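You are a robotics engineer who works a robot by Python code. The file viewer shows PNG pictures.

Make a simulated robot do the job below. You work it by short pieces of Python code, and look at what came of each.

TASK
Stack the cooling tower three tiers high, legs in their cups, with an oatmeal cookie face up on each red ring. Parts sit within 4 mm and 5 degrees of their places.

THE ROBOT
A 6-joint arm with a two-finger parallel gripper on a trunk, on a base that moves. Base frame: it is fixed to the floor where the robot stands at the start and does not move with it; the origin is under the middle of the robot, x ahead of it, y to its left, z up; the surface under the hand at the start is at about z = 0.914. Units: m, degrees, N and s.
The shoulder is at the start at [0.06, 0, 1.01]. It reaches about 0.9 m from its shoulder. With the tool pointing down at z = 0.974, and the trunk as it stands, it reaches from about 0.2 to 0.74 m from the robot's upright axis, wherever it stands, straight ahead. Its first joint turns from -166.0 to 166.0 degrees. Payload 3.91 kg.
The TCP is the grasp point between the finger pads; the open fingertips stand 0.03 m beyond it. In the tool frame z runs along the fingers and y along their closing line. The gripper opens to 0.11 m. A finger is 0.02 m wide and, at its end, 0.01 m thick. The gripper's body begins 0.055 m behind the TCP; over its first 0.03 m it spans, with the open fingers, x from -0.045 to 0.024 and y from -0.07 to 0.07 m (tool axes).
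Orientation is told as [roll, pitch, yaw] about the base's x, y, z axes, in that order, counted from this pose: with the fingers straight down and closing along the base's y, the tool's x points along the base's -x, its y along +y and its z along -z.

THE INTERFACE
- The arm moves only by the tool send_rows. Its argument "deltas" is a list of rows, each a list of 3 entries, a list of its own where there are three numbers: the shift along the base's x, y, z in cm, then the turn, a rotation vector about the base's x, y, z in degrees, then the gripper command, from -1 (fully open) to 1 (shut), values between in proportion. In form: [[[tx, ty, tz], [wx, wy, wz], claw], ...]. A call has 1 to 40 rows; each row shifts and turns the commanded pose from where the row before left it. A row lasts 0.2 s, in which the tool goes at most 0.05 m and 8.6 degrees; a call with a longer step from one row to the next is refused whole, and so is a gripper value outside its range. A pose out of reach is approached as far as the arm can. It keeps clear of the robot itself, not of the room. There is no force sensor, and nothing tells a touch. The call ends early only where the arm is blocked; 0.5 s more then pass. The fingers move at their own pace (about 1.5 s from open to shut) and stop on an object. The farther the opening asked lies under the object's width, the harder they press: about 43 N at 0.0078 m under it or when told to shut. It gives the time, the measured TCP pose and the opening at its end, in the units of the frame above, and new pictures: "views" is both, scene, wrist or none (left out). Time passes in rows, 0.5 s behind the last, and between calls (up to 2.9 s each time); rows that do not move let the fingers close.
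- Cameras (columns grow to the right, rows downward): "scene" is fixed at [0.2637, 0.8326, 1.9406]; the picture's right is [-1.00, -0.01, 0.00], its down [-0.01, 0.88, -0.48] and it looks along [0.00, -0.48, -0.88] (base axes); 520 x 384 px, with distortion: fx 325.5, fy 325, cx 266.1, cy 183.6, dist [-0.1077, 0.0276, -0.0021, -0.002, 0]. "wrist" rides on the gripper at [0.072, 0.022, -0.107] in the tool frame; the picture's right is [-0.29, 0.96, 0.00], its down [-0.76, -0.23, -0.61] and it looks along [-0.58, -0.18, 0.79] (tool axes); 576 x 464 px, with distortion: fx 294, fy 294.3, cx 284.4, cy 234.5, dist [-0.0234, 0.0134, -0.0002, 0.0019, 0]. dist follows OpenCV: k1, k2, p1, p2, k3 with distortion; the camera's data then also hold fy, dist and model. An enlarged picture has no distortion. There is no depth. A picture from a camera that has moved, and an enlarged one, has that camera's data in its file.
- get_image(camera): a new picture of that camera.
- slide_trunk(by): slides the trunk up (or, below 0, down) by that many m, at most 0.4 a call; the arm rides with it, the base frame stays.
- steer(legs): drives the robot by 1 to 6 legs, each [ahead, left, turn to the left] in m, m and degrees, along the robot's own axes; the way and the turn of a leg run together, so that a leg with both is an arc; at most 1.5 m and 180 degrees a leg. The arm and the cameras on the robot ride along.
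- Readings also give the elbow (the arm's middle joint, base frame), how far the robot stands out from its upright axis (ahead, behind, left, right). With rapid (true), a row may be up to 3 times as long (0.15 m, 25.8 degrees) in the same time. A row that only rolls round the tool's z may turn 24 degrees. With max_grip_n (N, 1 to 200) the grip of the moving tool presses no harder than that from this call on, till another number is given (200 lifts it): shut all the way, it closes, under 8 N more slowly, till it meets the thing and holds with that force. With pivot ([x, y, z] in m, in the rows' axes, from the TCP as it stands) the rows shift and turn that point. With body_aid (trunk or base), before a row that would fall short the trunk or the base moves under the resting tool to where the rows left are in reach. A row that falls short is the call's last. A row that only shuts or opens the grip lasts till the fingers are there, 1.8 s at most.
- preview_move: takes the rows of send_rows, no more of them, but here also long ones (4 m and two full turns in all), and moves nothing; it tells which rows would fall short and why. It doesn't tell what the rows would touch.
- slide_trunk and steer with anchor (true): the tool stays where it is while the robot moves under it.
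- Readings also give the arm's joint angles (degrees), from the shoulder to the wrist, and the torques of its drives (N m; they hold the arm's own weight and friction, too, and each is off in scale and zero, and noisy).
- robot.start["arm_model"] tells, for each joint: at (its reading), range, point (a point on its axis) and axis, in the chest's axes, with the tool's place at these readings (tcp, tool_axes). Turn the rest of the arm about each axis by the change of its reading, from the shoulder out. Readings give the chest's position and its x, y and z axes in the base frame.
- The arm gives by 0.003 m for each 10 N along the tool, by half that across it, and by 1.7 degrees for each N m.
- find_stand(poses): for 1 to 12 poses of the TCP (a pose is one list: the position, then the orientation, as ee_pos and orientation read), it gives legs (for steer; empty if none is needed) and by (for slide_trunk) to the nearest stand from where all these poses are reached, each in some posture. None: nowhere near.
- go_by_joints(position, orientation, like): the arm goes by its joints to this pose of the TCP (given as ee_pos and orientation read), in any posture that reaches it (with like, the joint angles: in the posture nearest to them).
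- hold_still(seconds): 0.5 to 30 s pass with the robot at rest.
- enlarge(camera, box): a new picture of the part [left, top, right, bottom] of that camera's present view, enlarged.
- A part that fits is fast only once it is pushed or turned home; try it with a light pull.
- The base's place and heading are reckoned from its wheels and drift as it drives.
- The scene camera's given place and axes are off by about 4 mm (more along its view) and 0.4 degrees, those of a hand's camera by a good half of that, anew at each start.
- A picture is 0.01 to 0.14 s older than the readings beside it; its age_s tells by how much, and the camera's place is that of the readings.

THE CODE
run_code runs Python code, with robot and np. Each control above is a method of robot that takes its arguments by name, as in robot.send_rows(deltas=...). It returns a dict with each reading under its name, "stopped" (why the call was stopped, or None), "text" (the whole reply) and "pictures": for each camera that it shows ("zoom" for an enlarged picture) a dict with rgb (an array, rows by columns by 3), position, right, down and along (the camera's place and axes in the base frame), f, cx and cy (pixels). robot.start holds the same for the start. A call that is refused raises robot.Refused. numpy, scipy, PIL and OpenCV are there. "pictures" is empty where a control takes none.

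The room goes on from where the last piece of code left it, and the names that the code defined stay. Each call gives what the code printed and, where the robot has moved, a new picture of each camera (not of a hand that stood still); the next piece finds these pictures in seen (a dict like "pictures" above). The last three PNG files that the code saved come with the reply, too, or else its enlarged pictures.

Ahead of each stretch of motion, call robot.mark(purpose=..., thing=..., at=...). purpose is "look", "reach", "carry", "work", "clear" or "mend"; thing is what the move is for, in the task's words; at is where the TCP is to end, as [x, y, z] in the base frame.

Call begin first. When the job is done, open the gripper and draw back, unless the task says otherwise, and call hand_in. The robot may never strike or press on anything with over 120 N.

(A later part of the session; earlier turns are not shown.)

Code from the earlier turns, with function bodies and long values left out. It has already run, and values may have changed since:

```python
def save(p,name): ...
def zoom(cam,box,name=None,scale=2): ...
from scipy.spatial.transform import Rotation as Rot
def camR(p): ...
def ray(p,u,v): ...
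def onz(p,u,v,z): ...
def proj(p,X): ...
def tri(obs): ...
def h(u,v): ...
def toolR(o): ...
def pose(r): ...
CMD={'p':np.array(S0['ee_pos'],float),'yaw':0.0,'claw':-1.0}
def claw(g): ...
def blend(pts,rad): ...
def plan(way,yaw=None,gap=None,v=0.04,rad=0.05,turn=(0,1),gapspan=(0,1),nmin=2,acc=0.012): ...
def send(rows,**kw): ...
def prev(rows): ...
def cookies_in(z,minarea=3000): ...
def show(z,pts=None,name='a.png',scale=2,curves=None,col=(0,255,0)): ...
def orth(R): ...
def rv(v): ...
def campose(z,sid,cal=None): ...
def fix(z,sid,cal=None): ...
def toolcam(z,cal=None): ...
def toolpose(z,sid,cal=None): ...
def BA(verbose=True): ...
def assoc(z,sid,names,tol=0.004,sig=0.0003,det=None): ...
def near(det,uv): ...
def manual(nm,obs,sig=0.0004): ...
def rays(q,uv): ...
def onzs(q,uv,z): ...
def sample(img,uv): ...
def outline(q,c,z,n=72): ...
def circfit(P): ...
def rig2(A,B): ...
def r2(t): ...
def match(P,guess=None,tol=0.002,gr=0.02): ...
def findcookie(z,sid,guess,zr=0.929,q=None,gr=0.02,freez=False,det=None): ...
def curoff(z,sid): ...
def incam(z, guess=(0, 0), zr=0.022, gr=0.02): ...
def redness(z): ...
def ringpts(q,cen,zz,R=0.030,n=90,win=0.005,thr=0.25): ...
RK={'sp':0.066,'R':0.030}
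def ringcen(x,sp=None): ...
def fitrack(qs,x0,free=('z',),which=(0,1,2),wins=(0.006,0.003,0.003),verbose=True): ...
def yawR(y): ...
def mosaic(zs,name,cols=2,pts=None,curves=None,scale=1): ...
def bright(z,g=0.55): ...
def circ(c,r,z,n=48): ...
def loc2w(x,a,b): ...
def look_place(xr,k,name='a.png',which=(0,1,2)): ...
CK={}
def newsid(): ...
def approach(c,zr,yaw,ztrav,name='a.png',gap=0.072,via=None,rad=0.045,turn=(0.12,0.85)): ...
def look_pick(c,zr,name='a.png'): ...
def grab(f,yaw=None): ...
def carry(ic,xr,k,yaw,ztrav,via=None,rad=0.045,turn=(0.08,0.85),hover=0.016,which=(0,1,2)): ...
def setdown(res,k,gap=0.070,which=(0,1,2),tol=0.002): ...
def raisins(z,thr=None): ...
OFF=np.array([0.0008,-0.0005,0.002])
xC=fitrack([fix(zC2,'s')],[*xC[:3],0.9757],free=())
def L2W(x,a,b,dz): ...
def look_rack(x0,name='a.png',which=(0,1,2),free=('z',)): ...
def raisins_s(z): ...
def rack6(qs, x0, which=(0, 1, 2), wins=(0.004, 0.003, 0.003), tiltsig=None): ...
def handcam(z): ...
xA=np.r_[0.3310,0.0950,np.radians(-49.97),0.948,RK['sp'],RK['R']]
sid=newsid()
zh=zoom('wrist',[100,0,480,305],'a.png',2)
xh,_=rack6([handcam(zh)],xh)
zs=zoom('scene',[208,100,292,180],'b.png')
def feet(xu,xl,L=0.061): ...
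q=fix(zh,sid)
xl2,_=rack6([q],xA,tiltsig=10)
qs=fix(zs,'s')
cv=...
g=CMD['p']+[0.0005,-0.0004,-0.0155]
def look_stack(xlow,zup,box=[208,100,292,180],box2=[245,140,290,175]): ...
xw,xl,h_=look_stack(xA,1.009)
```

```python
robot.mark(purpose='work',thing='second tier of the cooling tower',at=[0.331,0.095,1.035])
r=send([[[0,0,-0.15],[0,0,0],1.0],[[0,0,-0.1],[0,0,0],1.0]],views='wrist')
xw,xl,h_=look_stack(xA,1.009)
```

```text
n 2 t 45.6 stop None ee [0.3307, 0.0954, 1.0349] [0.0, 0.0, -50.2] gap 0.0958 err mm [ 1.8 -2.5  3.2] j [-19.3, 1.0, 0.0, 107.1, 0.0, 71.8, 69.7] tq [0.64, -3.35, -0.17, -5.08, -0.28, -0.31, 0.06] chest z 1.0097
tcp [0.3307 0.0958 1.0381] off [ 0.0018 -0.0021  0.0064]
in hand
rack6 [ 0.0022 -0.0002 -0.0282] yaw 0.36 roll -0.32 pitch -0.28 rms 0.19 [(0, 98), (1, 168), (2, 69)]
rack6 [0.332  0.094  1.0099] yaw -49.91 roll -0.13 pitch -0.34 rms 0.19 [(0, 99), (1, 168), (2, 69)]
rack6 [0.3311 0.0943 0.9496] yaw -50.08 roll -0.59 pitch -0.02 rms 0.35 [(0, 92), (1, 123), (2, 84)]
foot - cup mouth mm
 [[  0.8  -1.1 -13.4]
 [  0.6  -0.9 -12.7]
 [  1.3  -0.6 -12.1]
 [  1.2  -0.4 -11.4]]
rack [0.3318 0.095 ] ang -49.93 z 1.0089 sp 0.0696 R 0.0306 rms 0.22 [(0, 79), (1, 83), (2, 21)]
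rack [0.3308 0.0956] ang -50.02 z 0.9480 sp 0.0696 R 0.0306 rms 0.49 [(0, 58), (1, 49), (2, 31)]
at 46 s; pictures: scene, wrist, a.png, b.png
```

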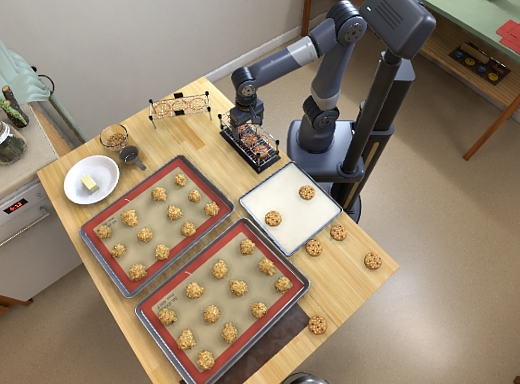

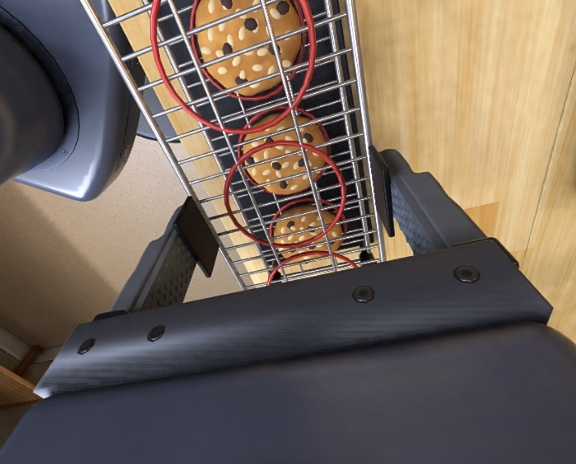

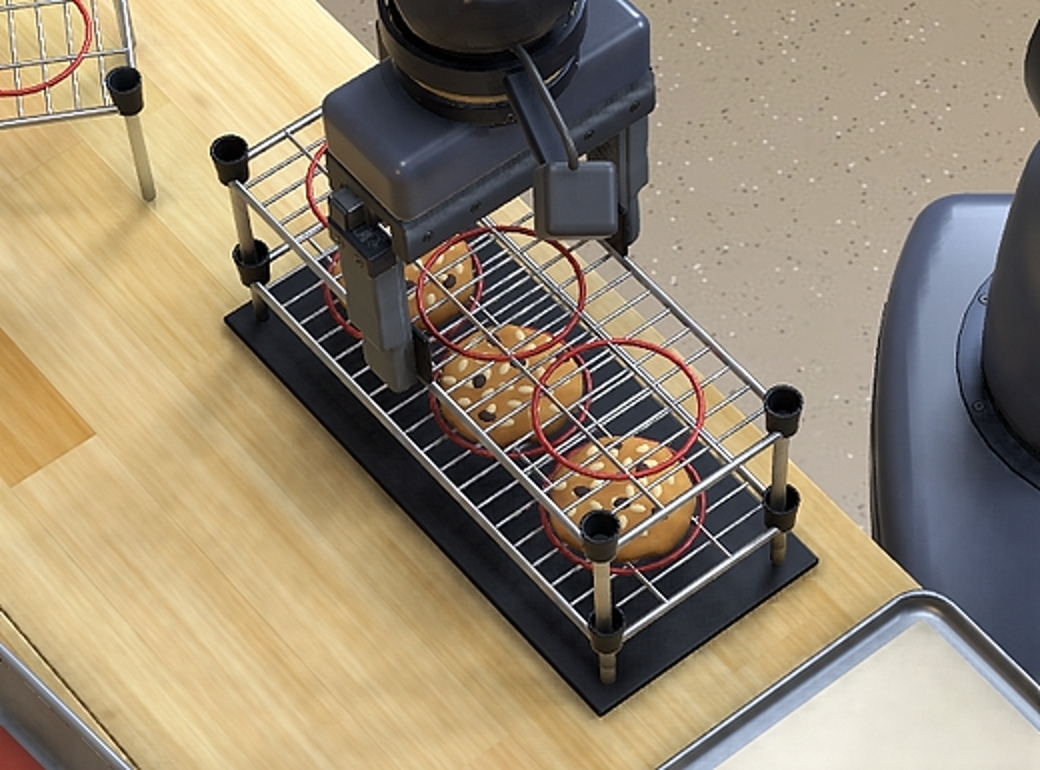

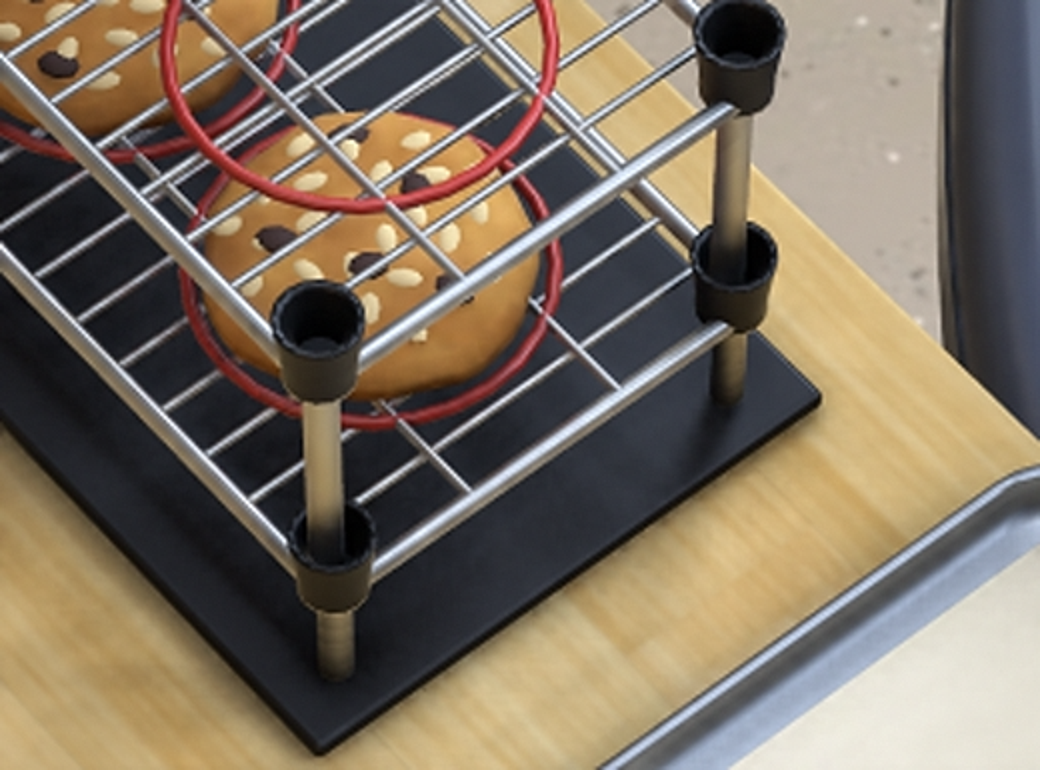

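```python
robot.mark(purpose='clear',thing='second tier of the cooling tower',at=[0.331,0.095,1.08])
r=send([[[0,0,0.35],[0,0,0],1.0],[[0,0,0],[0,0,0],-1.0]],views='wrist')
x,tp,e,z,sid=look_rack([*xw[:3],1.009],name='b.png')
xT2=x.copy()
zD4=zoom('scene',[238,170,325,235])
for n in ('c3','c5'): CK[n]=findcookie(zD4,'s',CK[n]['c'],det=raisins_s(zD4)); print(n,CK[n])
if r['finger_gap']>0.107:
    f=approach(CK['c5']['c'],0.929,40,(1.105,1.045),turn=(0.2,0.9))
```

```text
n 2 t 46.6 stop None ee [0.3288, 0.0966, 1.0373] [0.0, -0.1, -50.2] gap 0.1097 err mm [-0.1 -1.3  2.1] j [-19.6, 0.9, 0.0, 107.2, 0.0, 71.9, 69.9] tq [0.4, -5.18, -0.09, -6.63, 0.05, -0.11, 0.04] chest z 1.0095
rack [0.3315 0.0943] ang -50.00 z 1.0095 sp 0.0696 R 0.0306 rms 0.21 [(0, 47), (1, 83), (2, 35)]
tcp [0.3301 0.0964 1.0379] [  0.056    0.0334 -50.3169] off [ 0.0013 -0.0015  0.0027] rack-tcp mm [  1.3318  -2.0895 -28.3991] dyaw 0.32
c3 {'c': array([0.2409, 0.4017]), 'th': 141.0, 'zr': 0.929, 'n': 6, 'rms': 0.05}
c5 {'c': array([0.1221, 0.3018]), 'th': -141.1, 'zr': 0.929, 'n': 6, 'rms': 0.05}
n 19 t 50.7 stop None ee [0.1218, 0.302, 0.9717] [-0.2, 0.3, 40.0] gap 0.072 err mm [ 0.5 -0.3  0.5] j [-78.1, 9.8, 0.0, 110.6, 0.1, 59.8, 38.0] tq [0.53, -7.18, -0.18, -5.62, -0.03, -0.01, 0.13] chest z 1.0095
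cookie {'c': array([0.1212, 0.3038]), 'th': -141.0, 'zr': 0.929, 'n': 6, 'rms': 0.06} tcp [0.1218 0.3016 0.9734] off [ 0.0005 -0.0007  0.0022]
delta mm [ -0.6117   2.2151 -22.1915]
at 51 s; pictures: scene, wrist, b.png, a.png
```

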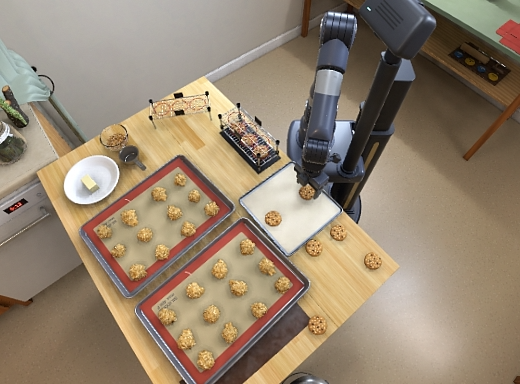

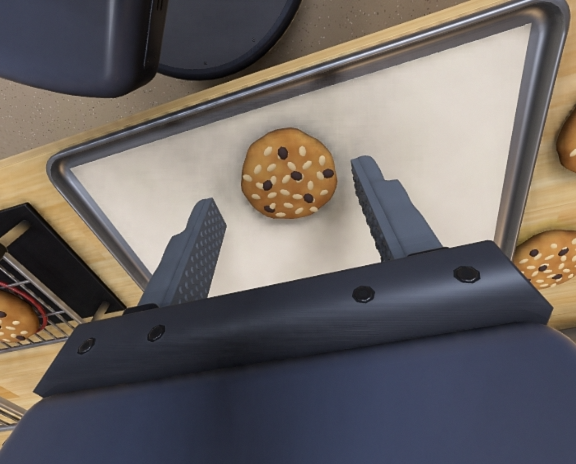

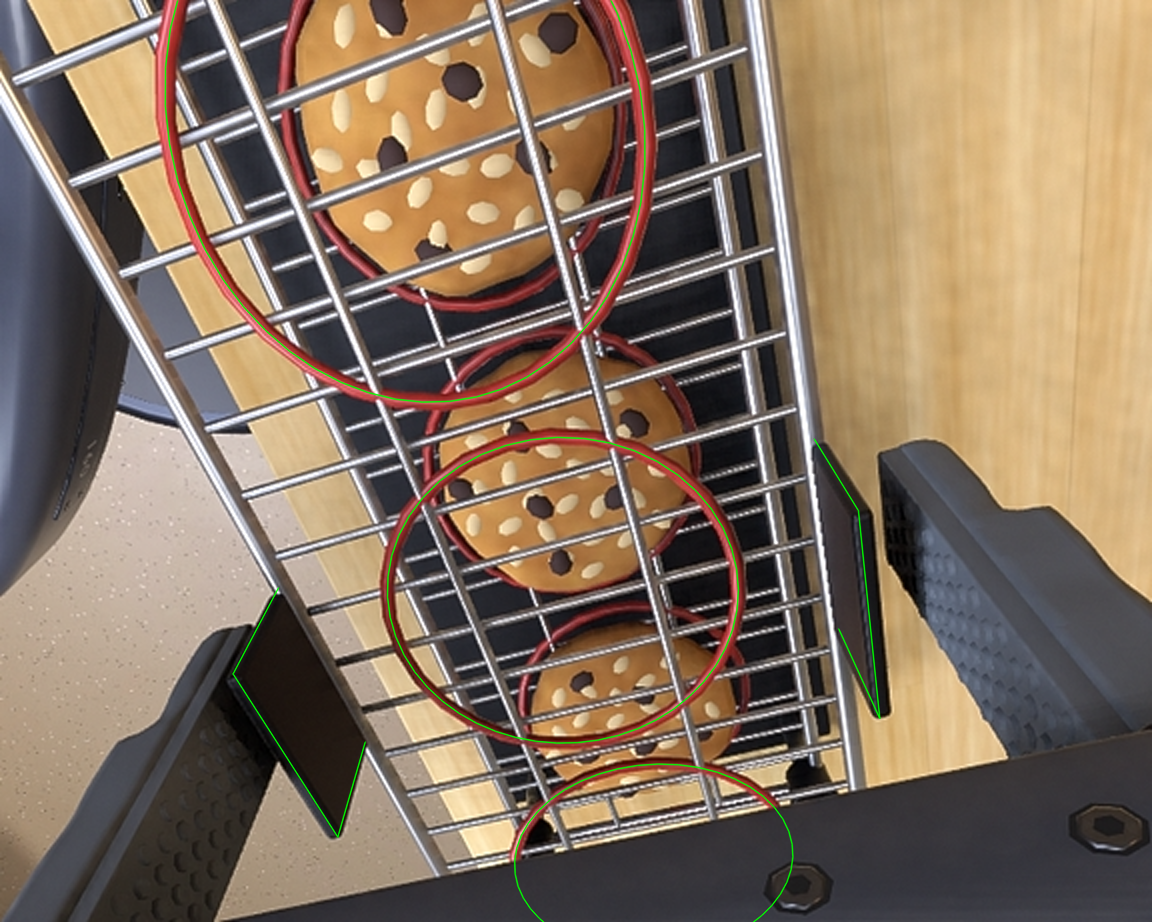

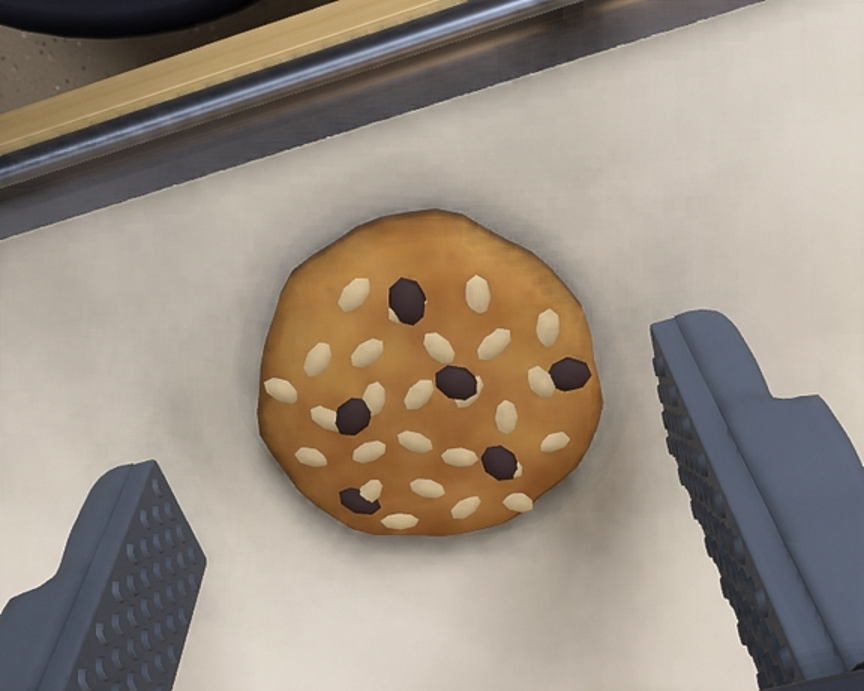

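```python
xT2=np.r_[0.3314,0.0945,np.radians(-49.97),1.0092,RK['sp'],RK['R']]
ic=grab(f)
if ic: res=carry(ic,xT2,1,40,(1.065,1.10))
```

```text
n 6 t 53.4 stop None ee [0.1216, 0.3043, 0.9498] [-0.1, 0.2, 40.0] gap 0.055 err mm [ 0.9 -0.2  0.8] j [-78.5, 12.7, 0.0, 112.1, 0.1, 55.3, 38.4] tq [0.15, -7.95, -0.25, -5.73, -0.01, 0.01, 0.12] chest z 1.0095
in hand {'c': array([-0.0003, -0.0001]), 'th': 178.9, 'zr': -0.0214, 'n': 6, 'rms': 0.07}
n 14 t 56.7 stop None ee [0.3315, 0.0923, 1.0567] [-0.1, 0.3, 40.0] gap 0.055 err mm [ 0.7 -3.   0.6] j [-18.7, -0.2, 0.0, 104.4, 0.0, 75.9, -21.2] tq [-0.25, -5.07, -0.49, -6.46, -0.1, -0.07, 0.14] chest z 1.0095
rack [0.3307 0.0935] ang -49.84 z 1.0089 sp 0.0696 R 0.0306 rms 0.23 [(0, 77), (1, 33), (2, 58), (0, 21), (1, 32), (2, 16)]
in hand {'c': array([-0.0003, -0.    ]), 'th': 179.0, 'zr': -0.0212, 'n': 6, 'rms': 0.05} 
world {'c': array([0.3308, 0.0916]), 'th': -140.9, 'zr': 1.0361, 'n': 6, 'rms': 0.05} ring-cookie mm [-0.1  1.9] raisins over ring mm 27.2 off [ 0.0003 -0.0034  0.0013]
at 57 s; pictures: scene, wrist, c.png, a.png
```

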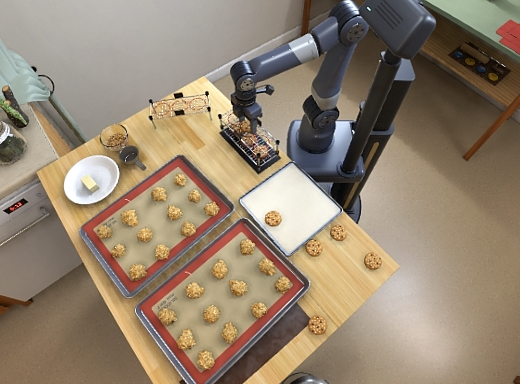

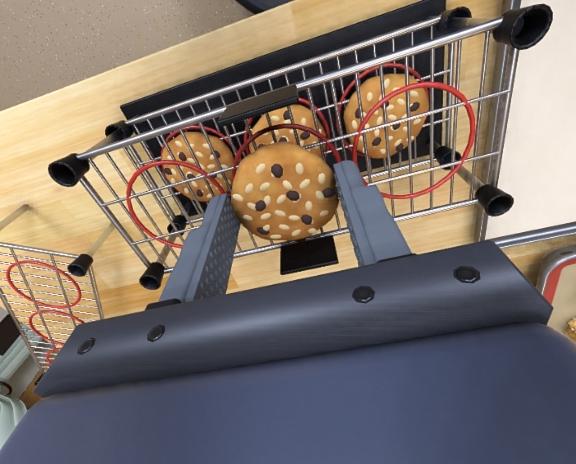

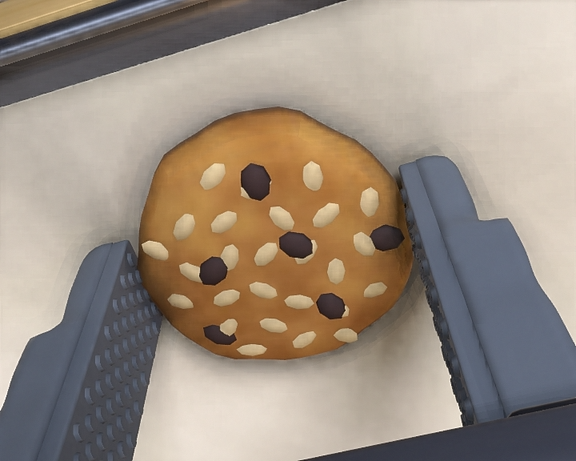

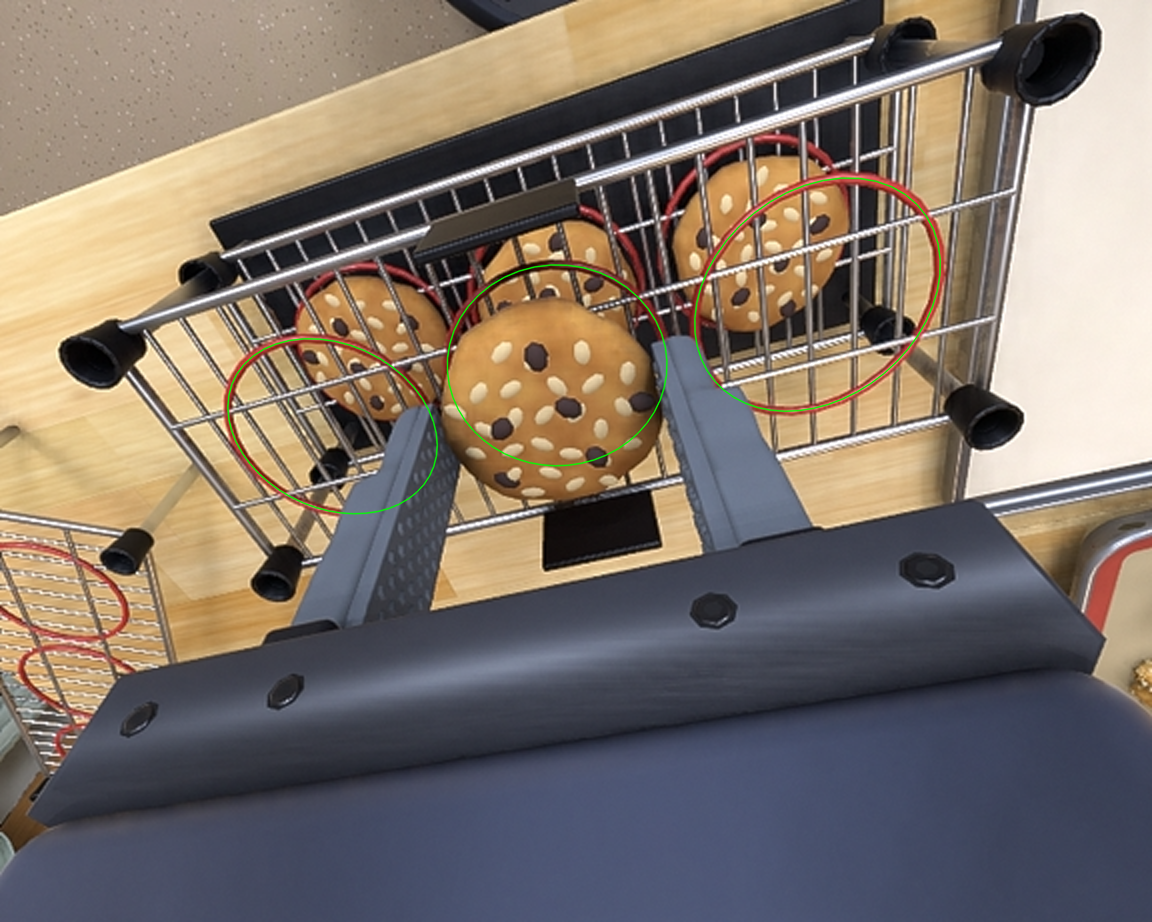

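```python
if setdown(res,1,gap=0.070):
    f=approach(CK['c3']['c'],0.929,12,(1.105,1.05),turn=(0.2,0.9),gap=0.070)
```

```text
n 4 t 57.8 stop None ee [0.3311, 0.0945, 1.0414] [-0.1, 0.2, 40.0] gap 0.055 err mm [ 0.5 -2.7  1. ] j [-19.3, 0.9, 0.0, 106.1, 0.0, 73.1, -20.7] tq [-0.06, -5.0, -0.24, -6.99, -0.01, 0.04, 0.12] chest z 1.0095
rack [0.3311 0.0948] ang -49.97 z 1.0107 sp 0.0696 R 0.0306 rms 0.28 [(0, 71), (1, 31), (2, 57), (0, 16), (1, 29), (2, 10)]
in hand {'c': array([-0.0003, -0.    ]), 'th': 178.9, 'zr': -0.0212, 'n': 6, 'rms': 0.05} 
world {'c': array([0.3317, 0.0959]), 'th': -141.1, 'zr': 1.0232, 'n': 6, 'rms': 0.05} ring-cookie mm [-0.6 -1.1] raisins over ring mm 12.5 off [ 0.0013 -0.001   0.004 ]
n 1 t 58.6 stop None ee [0.3312, 0.0941, 1.0412] [-0.1, 0.3, 40.0] gap 0.0702 err mm [ 0.6 -3.1  0.8] j [-19.2, 0.9, 0.0, 106.1, -0.1, 73.1, -20.7] tq [0.02, -5.36, -0.38, -6.77, -0.02, 0.0, 0.09] chest z 1.0095
rack [0.3312 0.0948] ang -49.96 z 1.0107 sp 0.0696 R 0.0306 rms 0.21 [(0, 64), (1, 36), (2, 54), (0, 12), (1, 41), (2, 9)]
in hand {'c': array([-0.0002,  0.0002]), 'th': 178.9, 'zr': -0.0216, 'n': 6, 'rms': 0.06} 
world {'c': array([0.3319, 0.0958]), 'th': -141.1, 'zr': 1.0225, 'n': 6, 'rms': 0.06} ring-cookie mm [-0.7 -1. ] raisins over ring mm 11.8 off [ 0.0015 -0.0013  0.0038]
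n 14 t 61.9 stop None ee [0.2395, 0.4016, 0.9719] [0.0, 0.2, 11.9] gap 0.0702 err mm [-0.6 -0.6  0.7] j [-65.7, 28.2, 0.0, 86.5, 0.2, 65.4, 53.7] tq [0.25, -13.48, -0.17, -6.14, 0.02, -0.07, 0.08] chest z 1.0105
cookie {'c': array([0.2422, 0.4029]), 'th': 140.9, 'zr': 0.9296, 'n': 5, 'rms': 0.04} tcp [0.2402 0.4011 0.9736] off [ 0.0001 -0.0011  0.0024]
delta mm [  2.0282   1.7925 -21.7988]
at 62 s; pictures: scene, wrist, b.png, a.png
```

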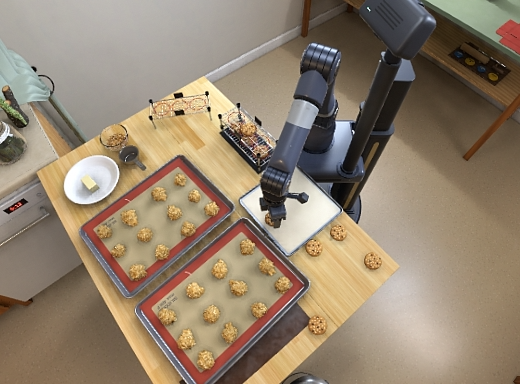

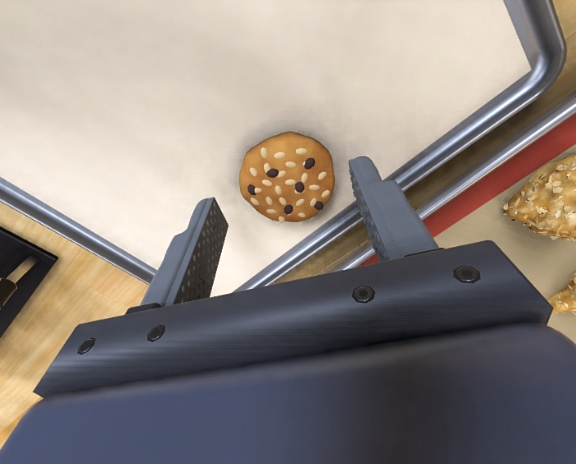

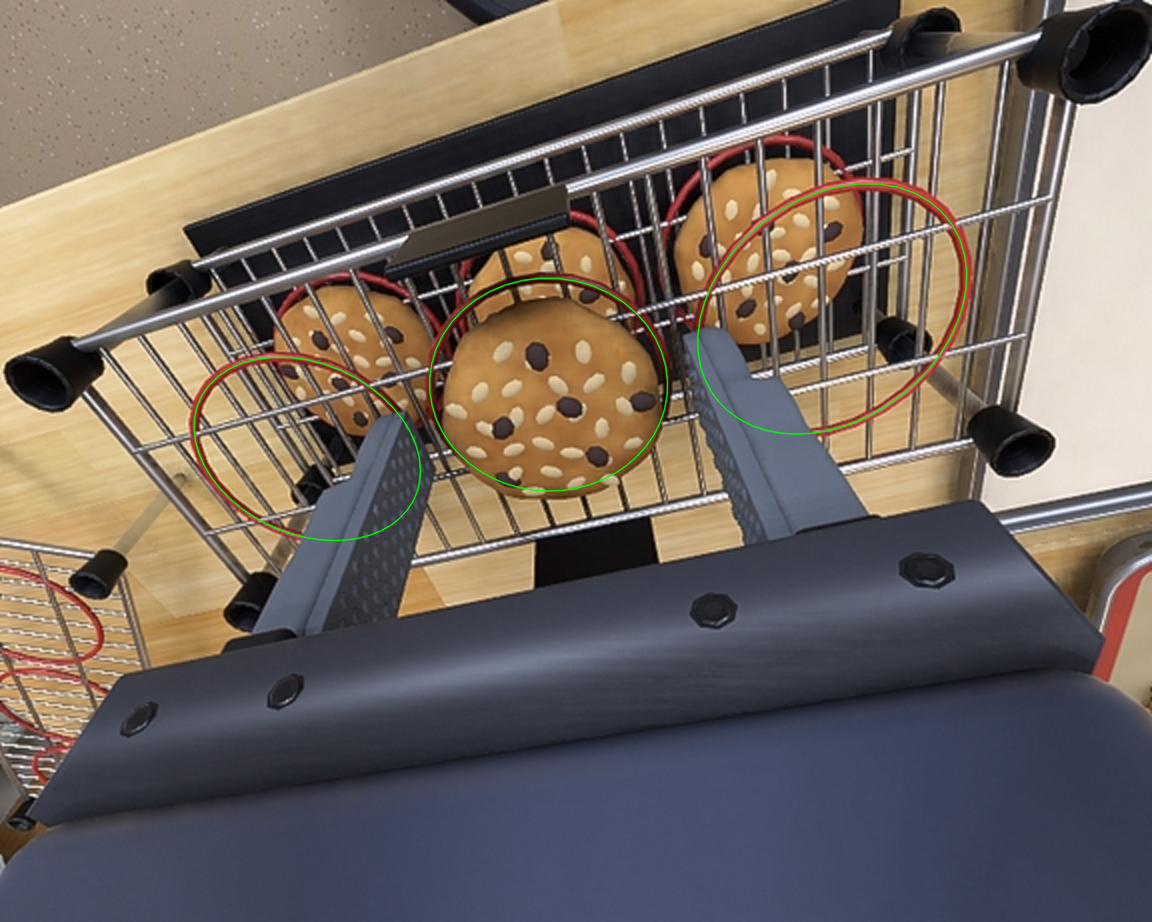

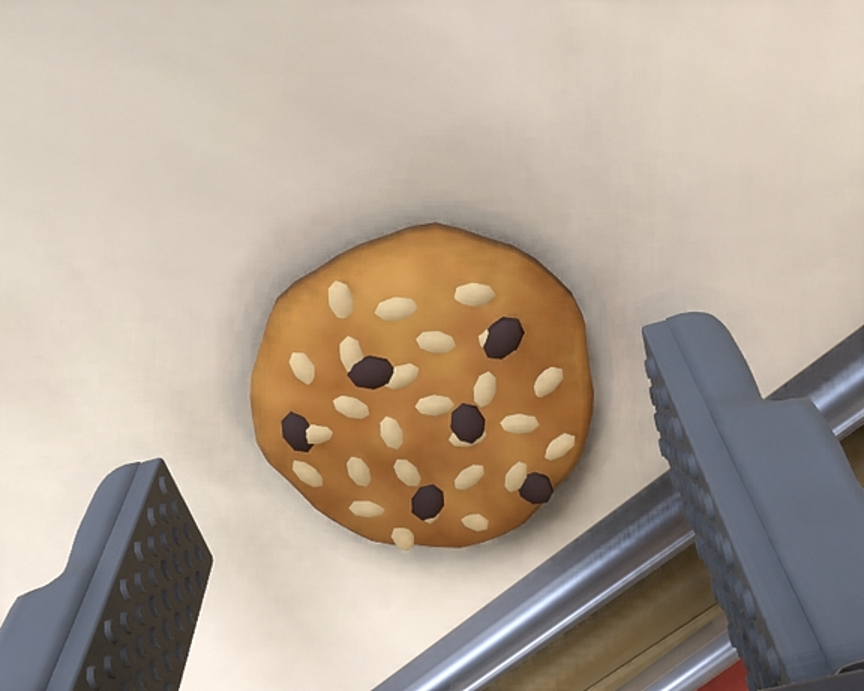

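```python
ic=grab(f)
if ic: res=carry(ic,xT2,0,-45,(1.065,1.10))
```

```text
n 6 t 64.5 stop None ee [0.2433, 0.403, 0.9527] [-0.1, -0.2, 12.0] gap 0.0549 err mm [ 1.2 -1.   3.3] j [-65.7, 30.1, 0.0, 87.5, -0.1, 62.3, 53.8] tq [0.05, -13.2, -0.22, -6.38, -0.06, 0.09, 0.13] chest z 1.0105
in hand {'c': array([-0.0001, -0.0001]), 'th': 128.9, 'zr': -0.0236, 'n': 5, 'rms': 0.03}
n 13 t 67.5 stop None ee [0.2878, 0.1485, 1.0588] [0.0, 0.2, -44.9] gap 0.0549 err mm [1.8 0.2 0.5] j [-32.6, -3.0, 0.0, 106.5, 0.2, 76.4, 77.5] tq [0.17, -4.7, 0.05, -7.22, -0.07, -0.04, 0.17] chest z 1.0103
rack [0.331  0.0964] ang -50.01 z 1.0094 sp 0.0696 R 0.0306 rms 0.21 [(0, 41), (1, 38), (0, 40), (1, 40)]
in hand {'c': array([-0.0001, -0.0002]), 'th': 128.7, 'zr': -0.0235, 'n': 6, 'rms': 0.04} 
world {'c': array([0.2878, 0.1483]), 'th': 83.8, 'zr': 1.0359, 'n': 6, 'rms': 0.05} ring-cookie mm [-1.5  1.4] raisins over ring mm 26.5 off [0.0019 0.0001 0.0011]
at 68 s; pictures: scene, wrist, c.png, a.png
```

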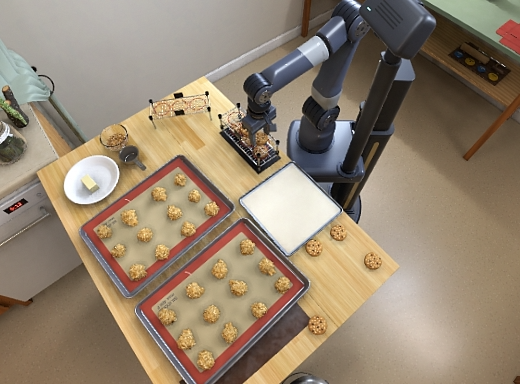

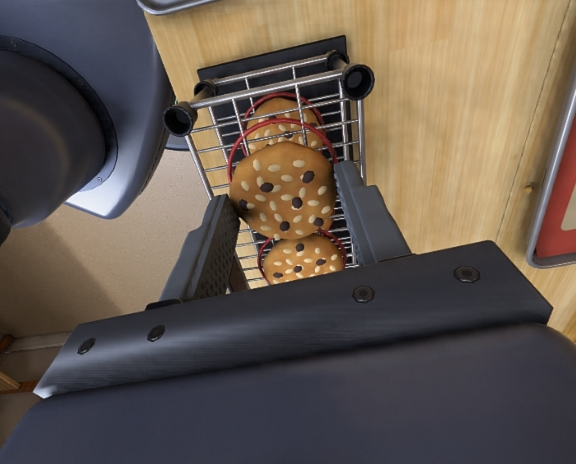

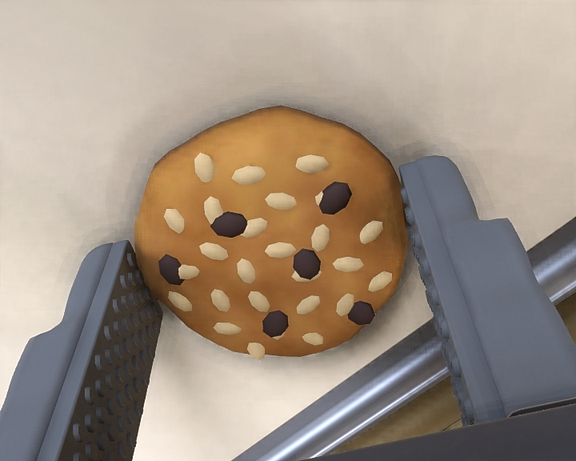

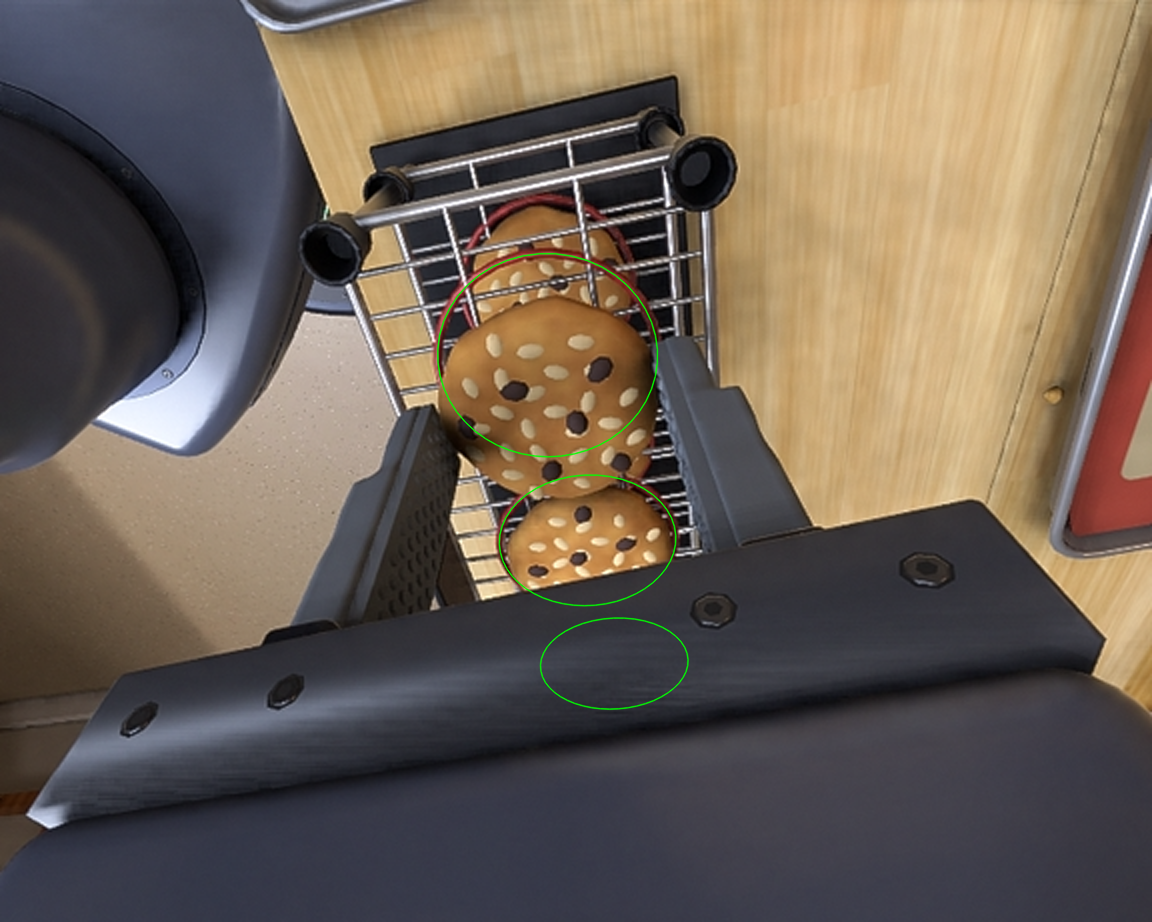

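```python
zE2=zoom('scene',[298,215,390,283])
for n,g in (('c6',[0.023,0.45]),('c7',[0.108,0.502]),('c8',[-0.079,0.548])):
    CK[n]=findcookie(zE2,'s',g,zr=0.9245,det=raisins_s(zE2)); print(n,CK[n])
if setdown(res,0,gap=0.070):
    f=approach(CK['c6']['c'],0.9245,-40,(1.10,1.025),turn=(0.2,0.9),gap=0.070)
```

```text
c6 {'c': array([0.0233, 0.4502]), 'th': 123.0, 'zr': 0.9245, 'n': 5, 'rms': 0.05}
c7 {'c': array([0.1084, 0.5023]), 'th': -10.9, 'zr': 0.9245, 'n': 6, 'rms': 0.05}
c8 {'c': array([-0.0793,  0.5476]), 'th': -74.7, 'zr': 0.9245, 'n': 6, 'rms': 0.08}
n 4 t 68.8 stop None ee [0.2857, 0.1495, 1.0449] [0.0, 0.2, -44.9] gap 0.0549 err mm [ 1.2 -0.2  1.6] j [-33.2, -2.3, 0.0, 108.6, 0.2, 73.6, 78.0] tq [0.62, -4.83, -0.47, -7.25, 0.02, 0.05, 0.09] chest z 1.0103
rack [0.3323 0.0953] ang -50.02 z 1.0104 sp 0.0696 R 0.0306 rms 0.31 [(0, 50), (1, 37), (0, 48), (1, 37)]
in hand {'c': array([-0.0001, -0.0002]), 'th': 128.7, 'zr': -0.0235, 'n': 6, 'rms': 0.05} 
world {'c': array([0.2869, 0.1491]), 'th': 83.8, 'zr': 1.022, 'n': 6, 'rms': 0.05} ring-cookie mm [ 0.7 -0.5] raisins over ring mm 11.6 off [ 0.0026 -0.0005  0.0022]
n 1 t 69.3 stop None ee [0.2857, 0.1491, 1.0448] [0.0, 0.2, -44.9] gap 0.0698 err mm [ 1.2 -0.6  1.5] j [-33.2, -2.3, 0.0, 108.6, 0.1, 73.6, 78.0] tq [0.24, -4.05, -0.32, -6.83, 0.04, 0.01, 0.14] chest z 1.0103
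rack [0.3323 0.0954] ang -49.97 z 1.0104 sp 0.0696 R 0.0306 rms 0.32 [(0, 60), (1, 38), (0, 64), (1, 38)]
in hand {'c': array([-0.0002, -0.    ]), 'th': 128.8, 'zr': -0.024, 'n': 6, 'rms': 0.04} 
world {'c': array([0.2869, 0.1489]), 'th': 83.9, 'zr': 1.0215, 'n': 6, 'rms': 0.03} ring-cookie mm [ 0.6 -0.3] raisins over ring mm 11.1 off [ 0.0026 -0.001   0.0022]
n 16 t 73.0 stop None ee [0.0227, 0.449, 0.969] [0.1, -0.1, -40.5] gap 0.0698 err mm [ 0.2 -1.7  2.3] j [-94.8, 29.8, 0.0, 84.5, -0.2, 65.7, 135.3] tq [0.51, -13.96, -0.15, -6.09, 0.03, -0.03, 0.06] chest z 1.0105
cookie {'c': array([0.0251, 0.4527]), 'th': 123.2, 'zr': 0.9255, 'n': 6, 'rms': 0.03} tcp [0.024  0.4489 0.9708] off [ 0.0015 -0.0018  0.0041]
delta mm [  1.1421   3.8102 -23.0511]
at 73 s; pictures: scene, wrist, b.png, a.png
```

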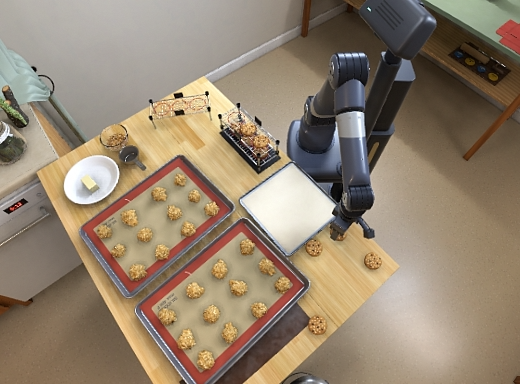

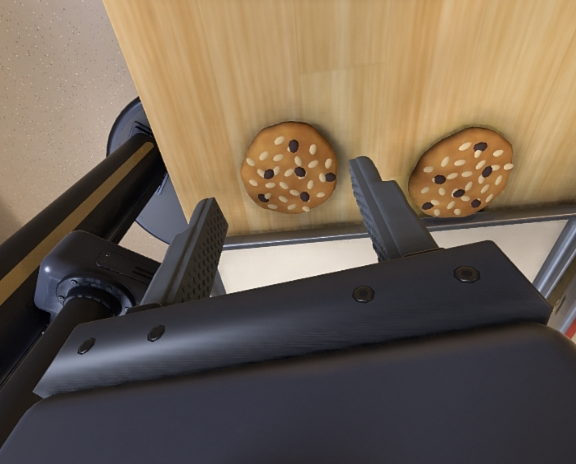

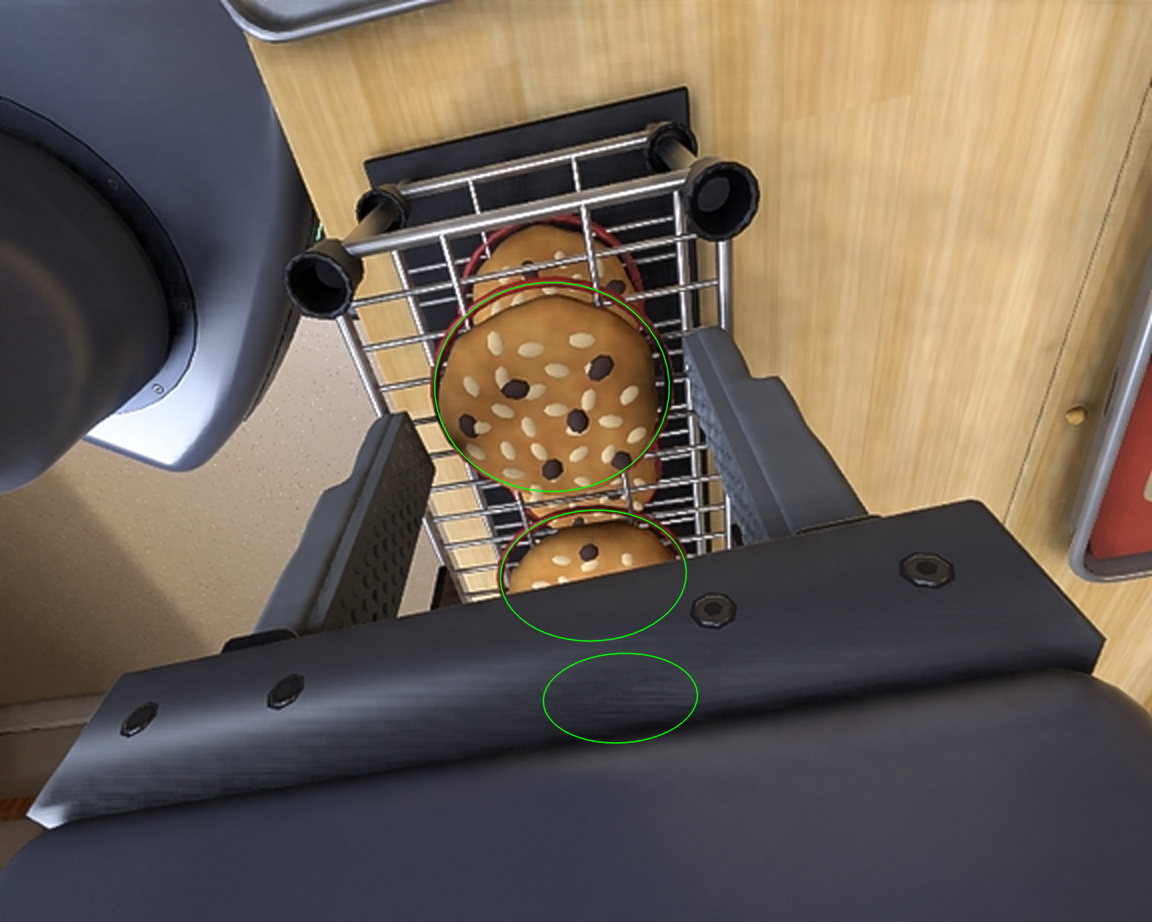

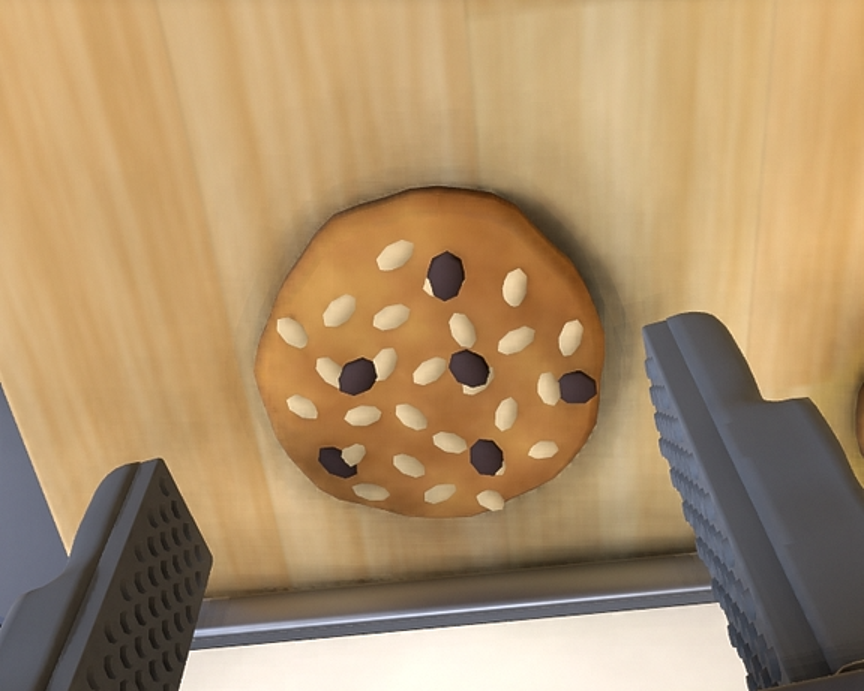

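```python
xT2=np.r_[0.3314,0.0948,np.radians(-49.97),1.0096,RK['sp'],RK['R']]
ic=grab(f)
if ic: res=carry(ic,xT2,2,-43,(1.055,1.108))
```

```text
n 6 t 75.4 stop None ee [0.0235, 0.4519, 0.9453] [-0.2, 0.1, -39.8] gap 0.0551 err mm [-0.1 -2.6  1.7] j [-94.4, 32.2, 0.0, 85.4, 0.3, 62.4, 134.2] tq [0.25, -13.43, -0.18, -6.28, 0.01, -0.08, 0.12] chest z 1.0105
in hand {'c': array([-0.0006, -0.0003]), 'th': 163.2, 'zr': -0.0216, 'n': 6, 'rms': 0.07}
n 20 t 79.9 stop None ee [0.377, 0.0407, 1.0586] [0.0, -0.1, -43.0] gap 0.0551 err mm [ 1.  -1.1  1.9] j [-7.3, 4.9, 0.0, 99.3, -0.2, 75.8, 50.4] tq [-0.22, -7.06, -0.34, -6.95, -0.04, -0.01, 0.13] chest z 1.0105
rack [0.3314 0.094 ] ang -49.97 z 1.0100 sp 0.0696 R 0.0306 rms 0.21 [(1, 54), (2, 41), (2, 38)]
in hand {'c': array([-0.0007, -0.0002]), 'th': 163.2, 'zr': -0.0214, 'n': 6, 'rms': 0.08} 
world {'c': array([0.3771, 0.0413]), 'th': 120.4, 'zr': 1.039, 'n': 6, 'rms': 0.09} ring-cookie mm [-1.  -0.5] raisins over ring mm 29.0 off [ 0.0017 -0.0008  0.0035]
at 80 s; pictures: scene, wrist, c.png, a.png
```

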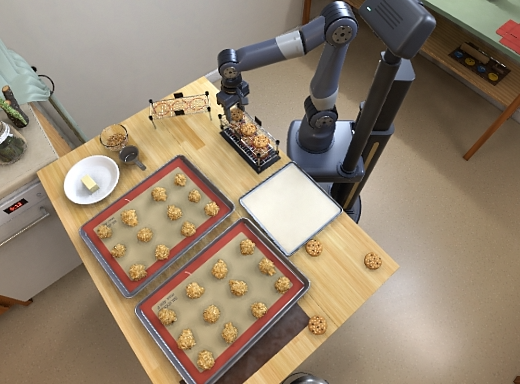

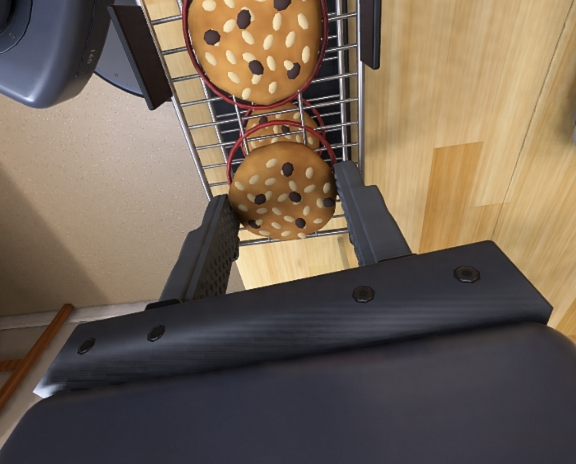

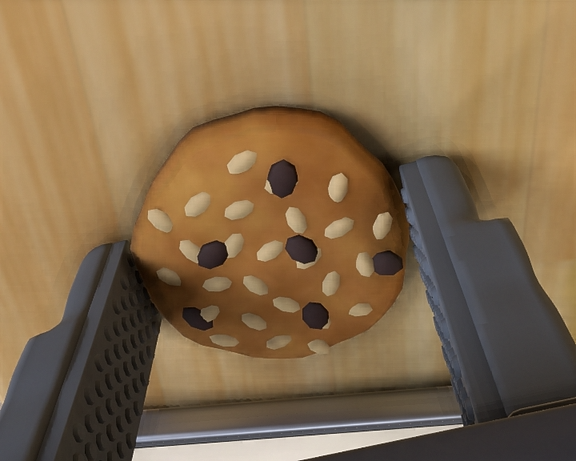

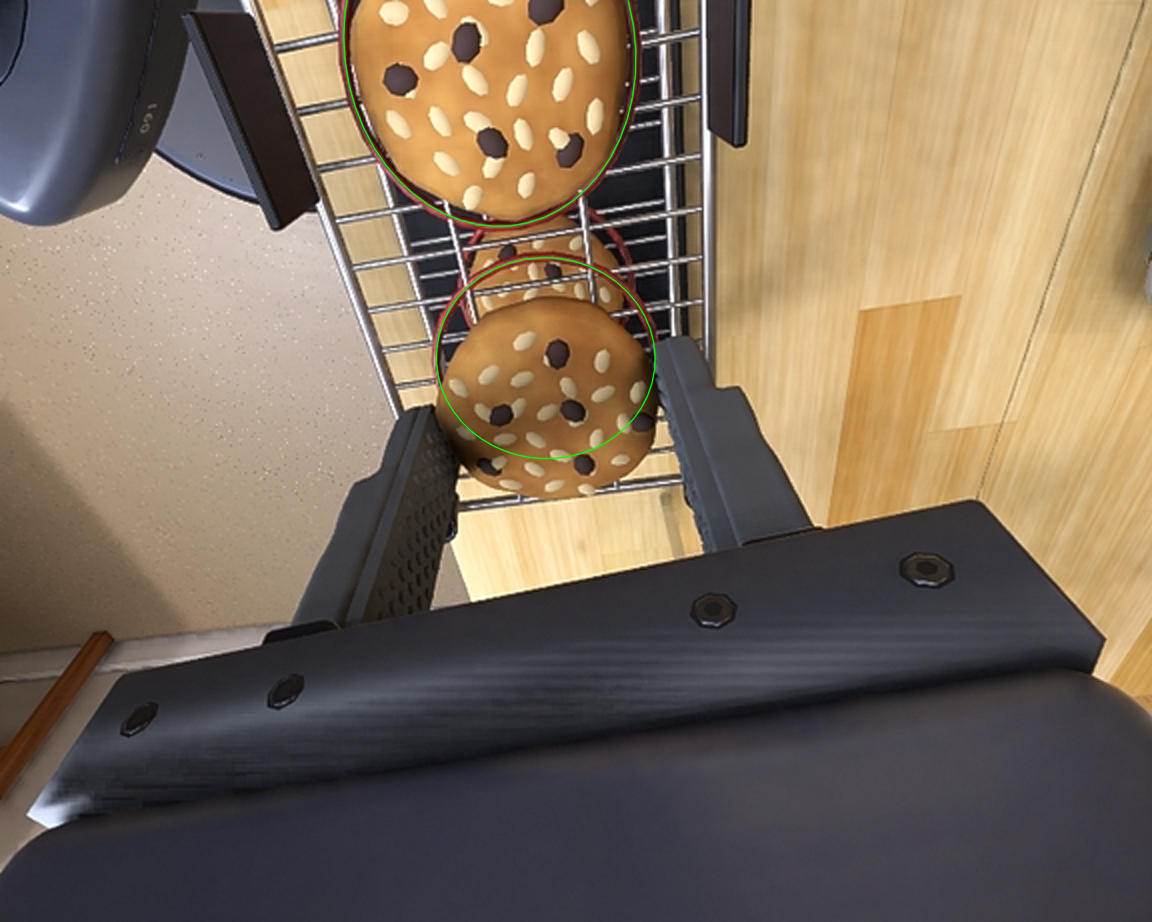

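```python
if setdown(res,2,gap=0.070):
    zC3=zoom('scene',[140,80,220,140]); xC=fitrack([fix(zC3,'s')],[*xC[:3],0.9757],free=())
    p=CMD['p'].copy(); tg=np.r_[xC[:2],1.047]-OFF
    robot.mark(purpose='reach',thing='top tier of the cooling tower',at=[float(xC[0]),float(xC[1]),1.003])
    rows=plan([[p[0],p[1],1.098],[tg[0],tg[1],1.075],tg],yaw=10.5,gap=0.11,rad=0.04,gapspan=(0.2,1),turn=(0.15,0.9))
    if 'every row is in reach' in prev(rows)['text']:
        r=send(rows,views='wrist')
        x,tp,e,z,sid=look_rack(xC)
        zs=zoom('scene',[210,98,290,170],'c.png'); qs=fix(zs,'s'); xs=fitrack([qs],[0.3315,0.0955,xA[2],1.009],free=())
        for k in range(3):
            c=findcookie(zs,'s',ringcen(xs)[k],zr=xs[3]+0.011,det=raisins_s(zs),gr=0.008); print(k,c,None if c is None else (c['c']-ringcen(xs)[k])*1000)
```

```text
n 4 t 81.0 stop None ee [0.3774, 0.0412, 1.0427] [0.0, -0.1, -43.0] gap 0.0551 err mm [ 2.4 -0.1  3.5] j [-7.4, 5.8, 0.0, 101.4, -0.2, 72.7, 50.4] tq [-0.26, -6.13, -0.24, -6.06, 0.17, -0.04, 0.12] chest z 1.0106
rack [0.3308 0.096 ] ang -50.08 z 1.0095 sp 0.0696 R 0.0306 rms 0.18 [(1, 52), (2, 35), (1, 16), (2, 35)]
in hand {'c': array([-0.0007, -0.0002]), 'th': 163.1, 'zr': -0.0214, 'n': 6, 'rms': 0.07} 
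world {'c': array([0.3761, 0.0431]), 'th': 120.2, 'zr': 1.0211, 'n': 6, 'rms': 0.07} ring-cookie mm [-0.7 -0.4] raisins over ring mm 11.6 off [0.0017 0.0015 0.0033]
n 1 t 81.5 stop None ee [0.3776, 0.0407, 1.0424] [0.0, -0.1, -43.0] gap 0.0702 err mm [ 2.6 -0.6  3.2] j [-7.3, 5.9, 0.0, 101.4, -0.2, 72.7, 50.4] tq [0.0, -6.42, -0.32, -7.02, -0.04, 0.01, 0.15] chest z 1.0105
rack [0.3308 0.096 ] ang -50.06 z 1.0095 sp 0.0696 R 0.0306 rms 0.19 [(1, 52), (2, 42), (1, 15), (2, 51)]
in hand {'c': array([-0.0011,  0.    ]), 'th': 162.9, 'zr': -0.0213, 'n': 6, 'rms': 0.05} 
world {'c': array([0.3761, 0.0431]), 'th': 120.0, 'zr': 1.0209, 'n': 6, 'rms': 0.05} ring-cookie mm [-0.7 -0.5] raisins over ring mm 11.4 off [0.0019 0.001  0.0029]
rack [ 0.6064 -0.0491] ang 10.79 z 0.9757 sp 0.0696 R 0.0306 rms 0.11 [(0, 90), (1, 71), (2, 90)]
every row is in reach
n 12 t 84.9 stop None ee [0.6075, -0.0486, 1.0473] [0.2, -0.2, 10.5] gap 0.1102 err mm [ 1.9 -0.   2.3] j [5.2, 40.6, 0.0, 53.4, 0.3, 85.7, -15.7] tq [-0.27, -17.48, -0.2, -7.15, -0.03, -0.04, 0.13] chest z 1.0083
rack [ 0.6052 -0.0522] ang 10.79 z 0.9753 sp 0.0696 R 0.0306 rms 0.10 [(0, 60), (1, 90), (2, 90)]
tcp [ 0.6049 -0.0473  1.0467] [ 0.3104 -0.1493 10.5386] off [-0.0008  0.0012  0.0017] rack-tcp mm [  0.3685  -4.8751 -71.409 ] dyaw 0.25
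rack [0.3312 0.0955] ang -49.98 z 1.0090 sp 0.0696 R 0.0306 rms 0.20 [(0, 57), (1, 57), (2, 59)]
0 {'c': array([0.2857, 0.1488]), 'th': 83.9, 'zr': 1.02, 'n': 6, 'rms': 0.12} [-0.8037  0.0479]
1 {'c': array([0.3322, 0.0958]), 'th': -141.0, 'zr': 1.02, 'n': 6, 'rms': 0.13} [0.9596 0.3193]
2 {'c': array([0.3768, 0.0422]), 'th': 119.8, 'zr': 1.02, 'n': 5, 'rms': 0.15} [ 0.8228 -0.0094]
at 85 s; pictures: scene, wrist, b.png, a.png, c.png
```

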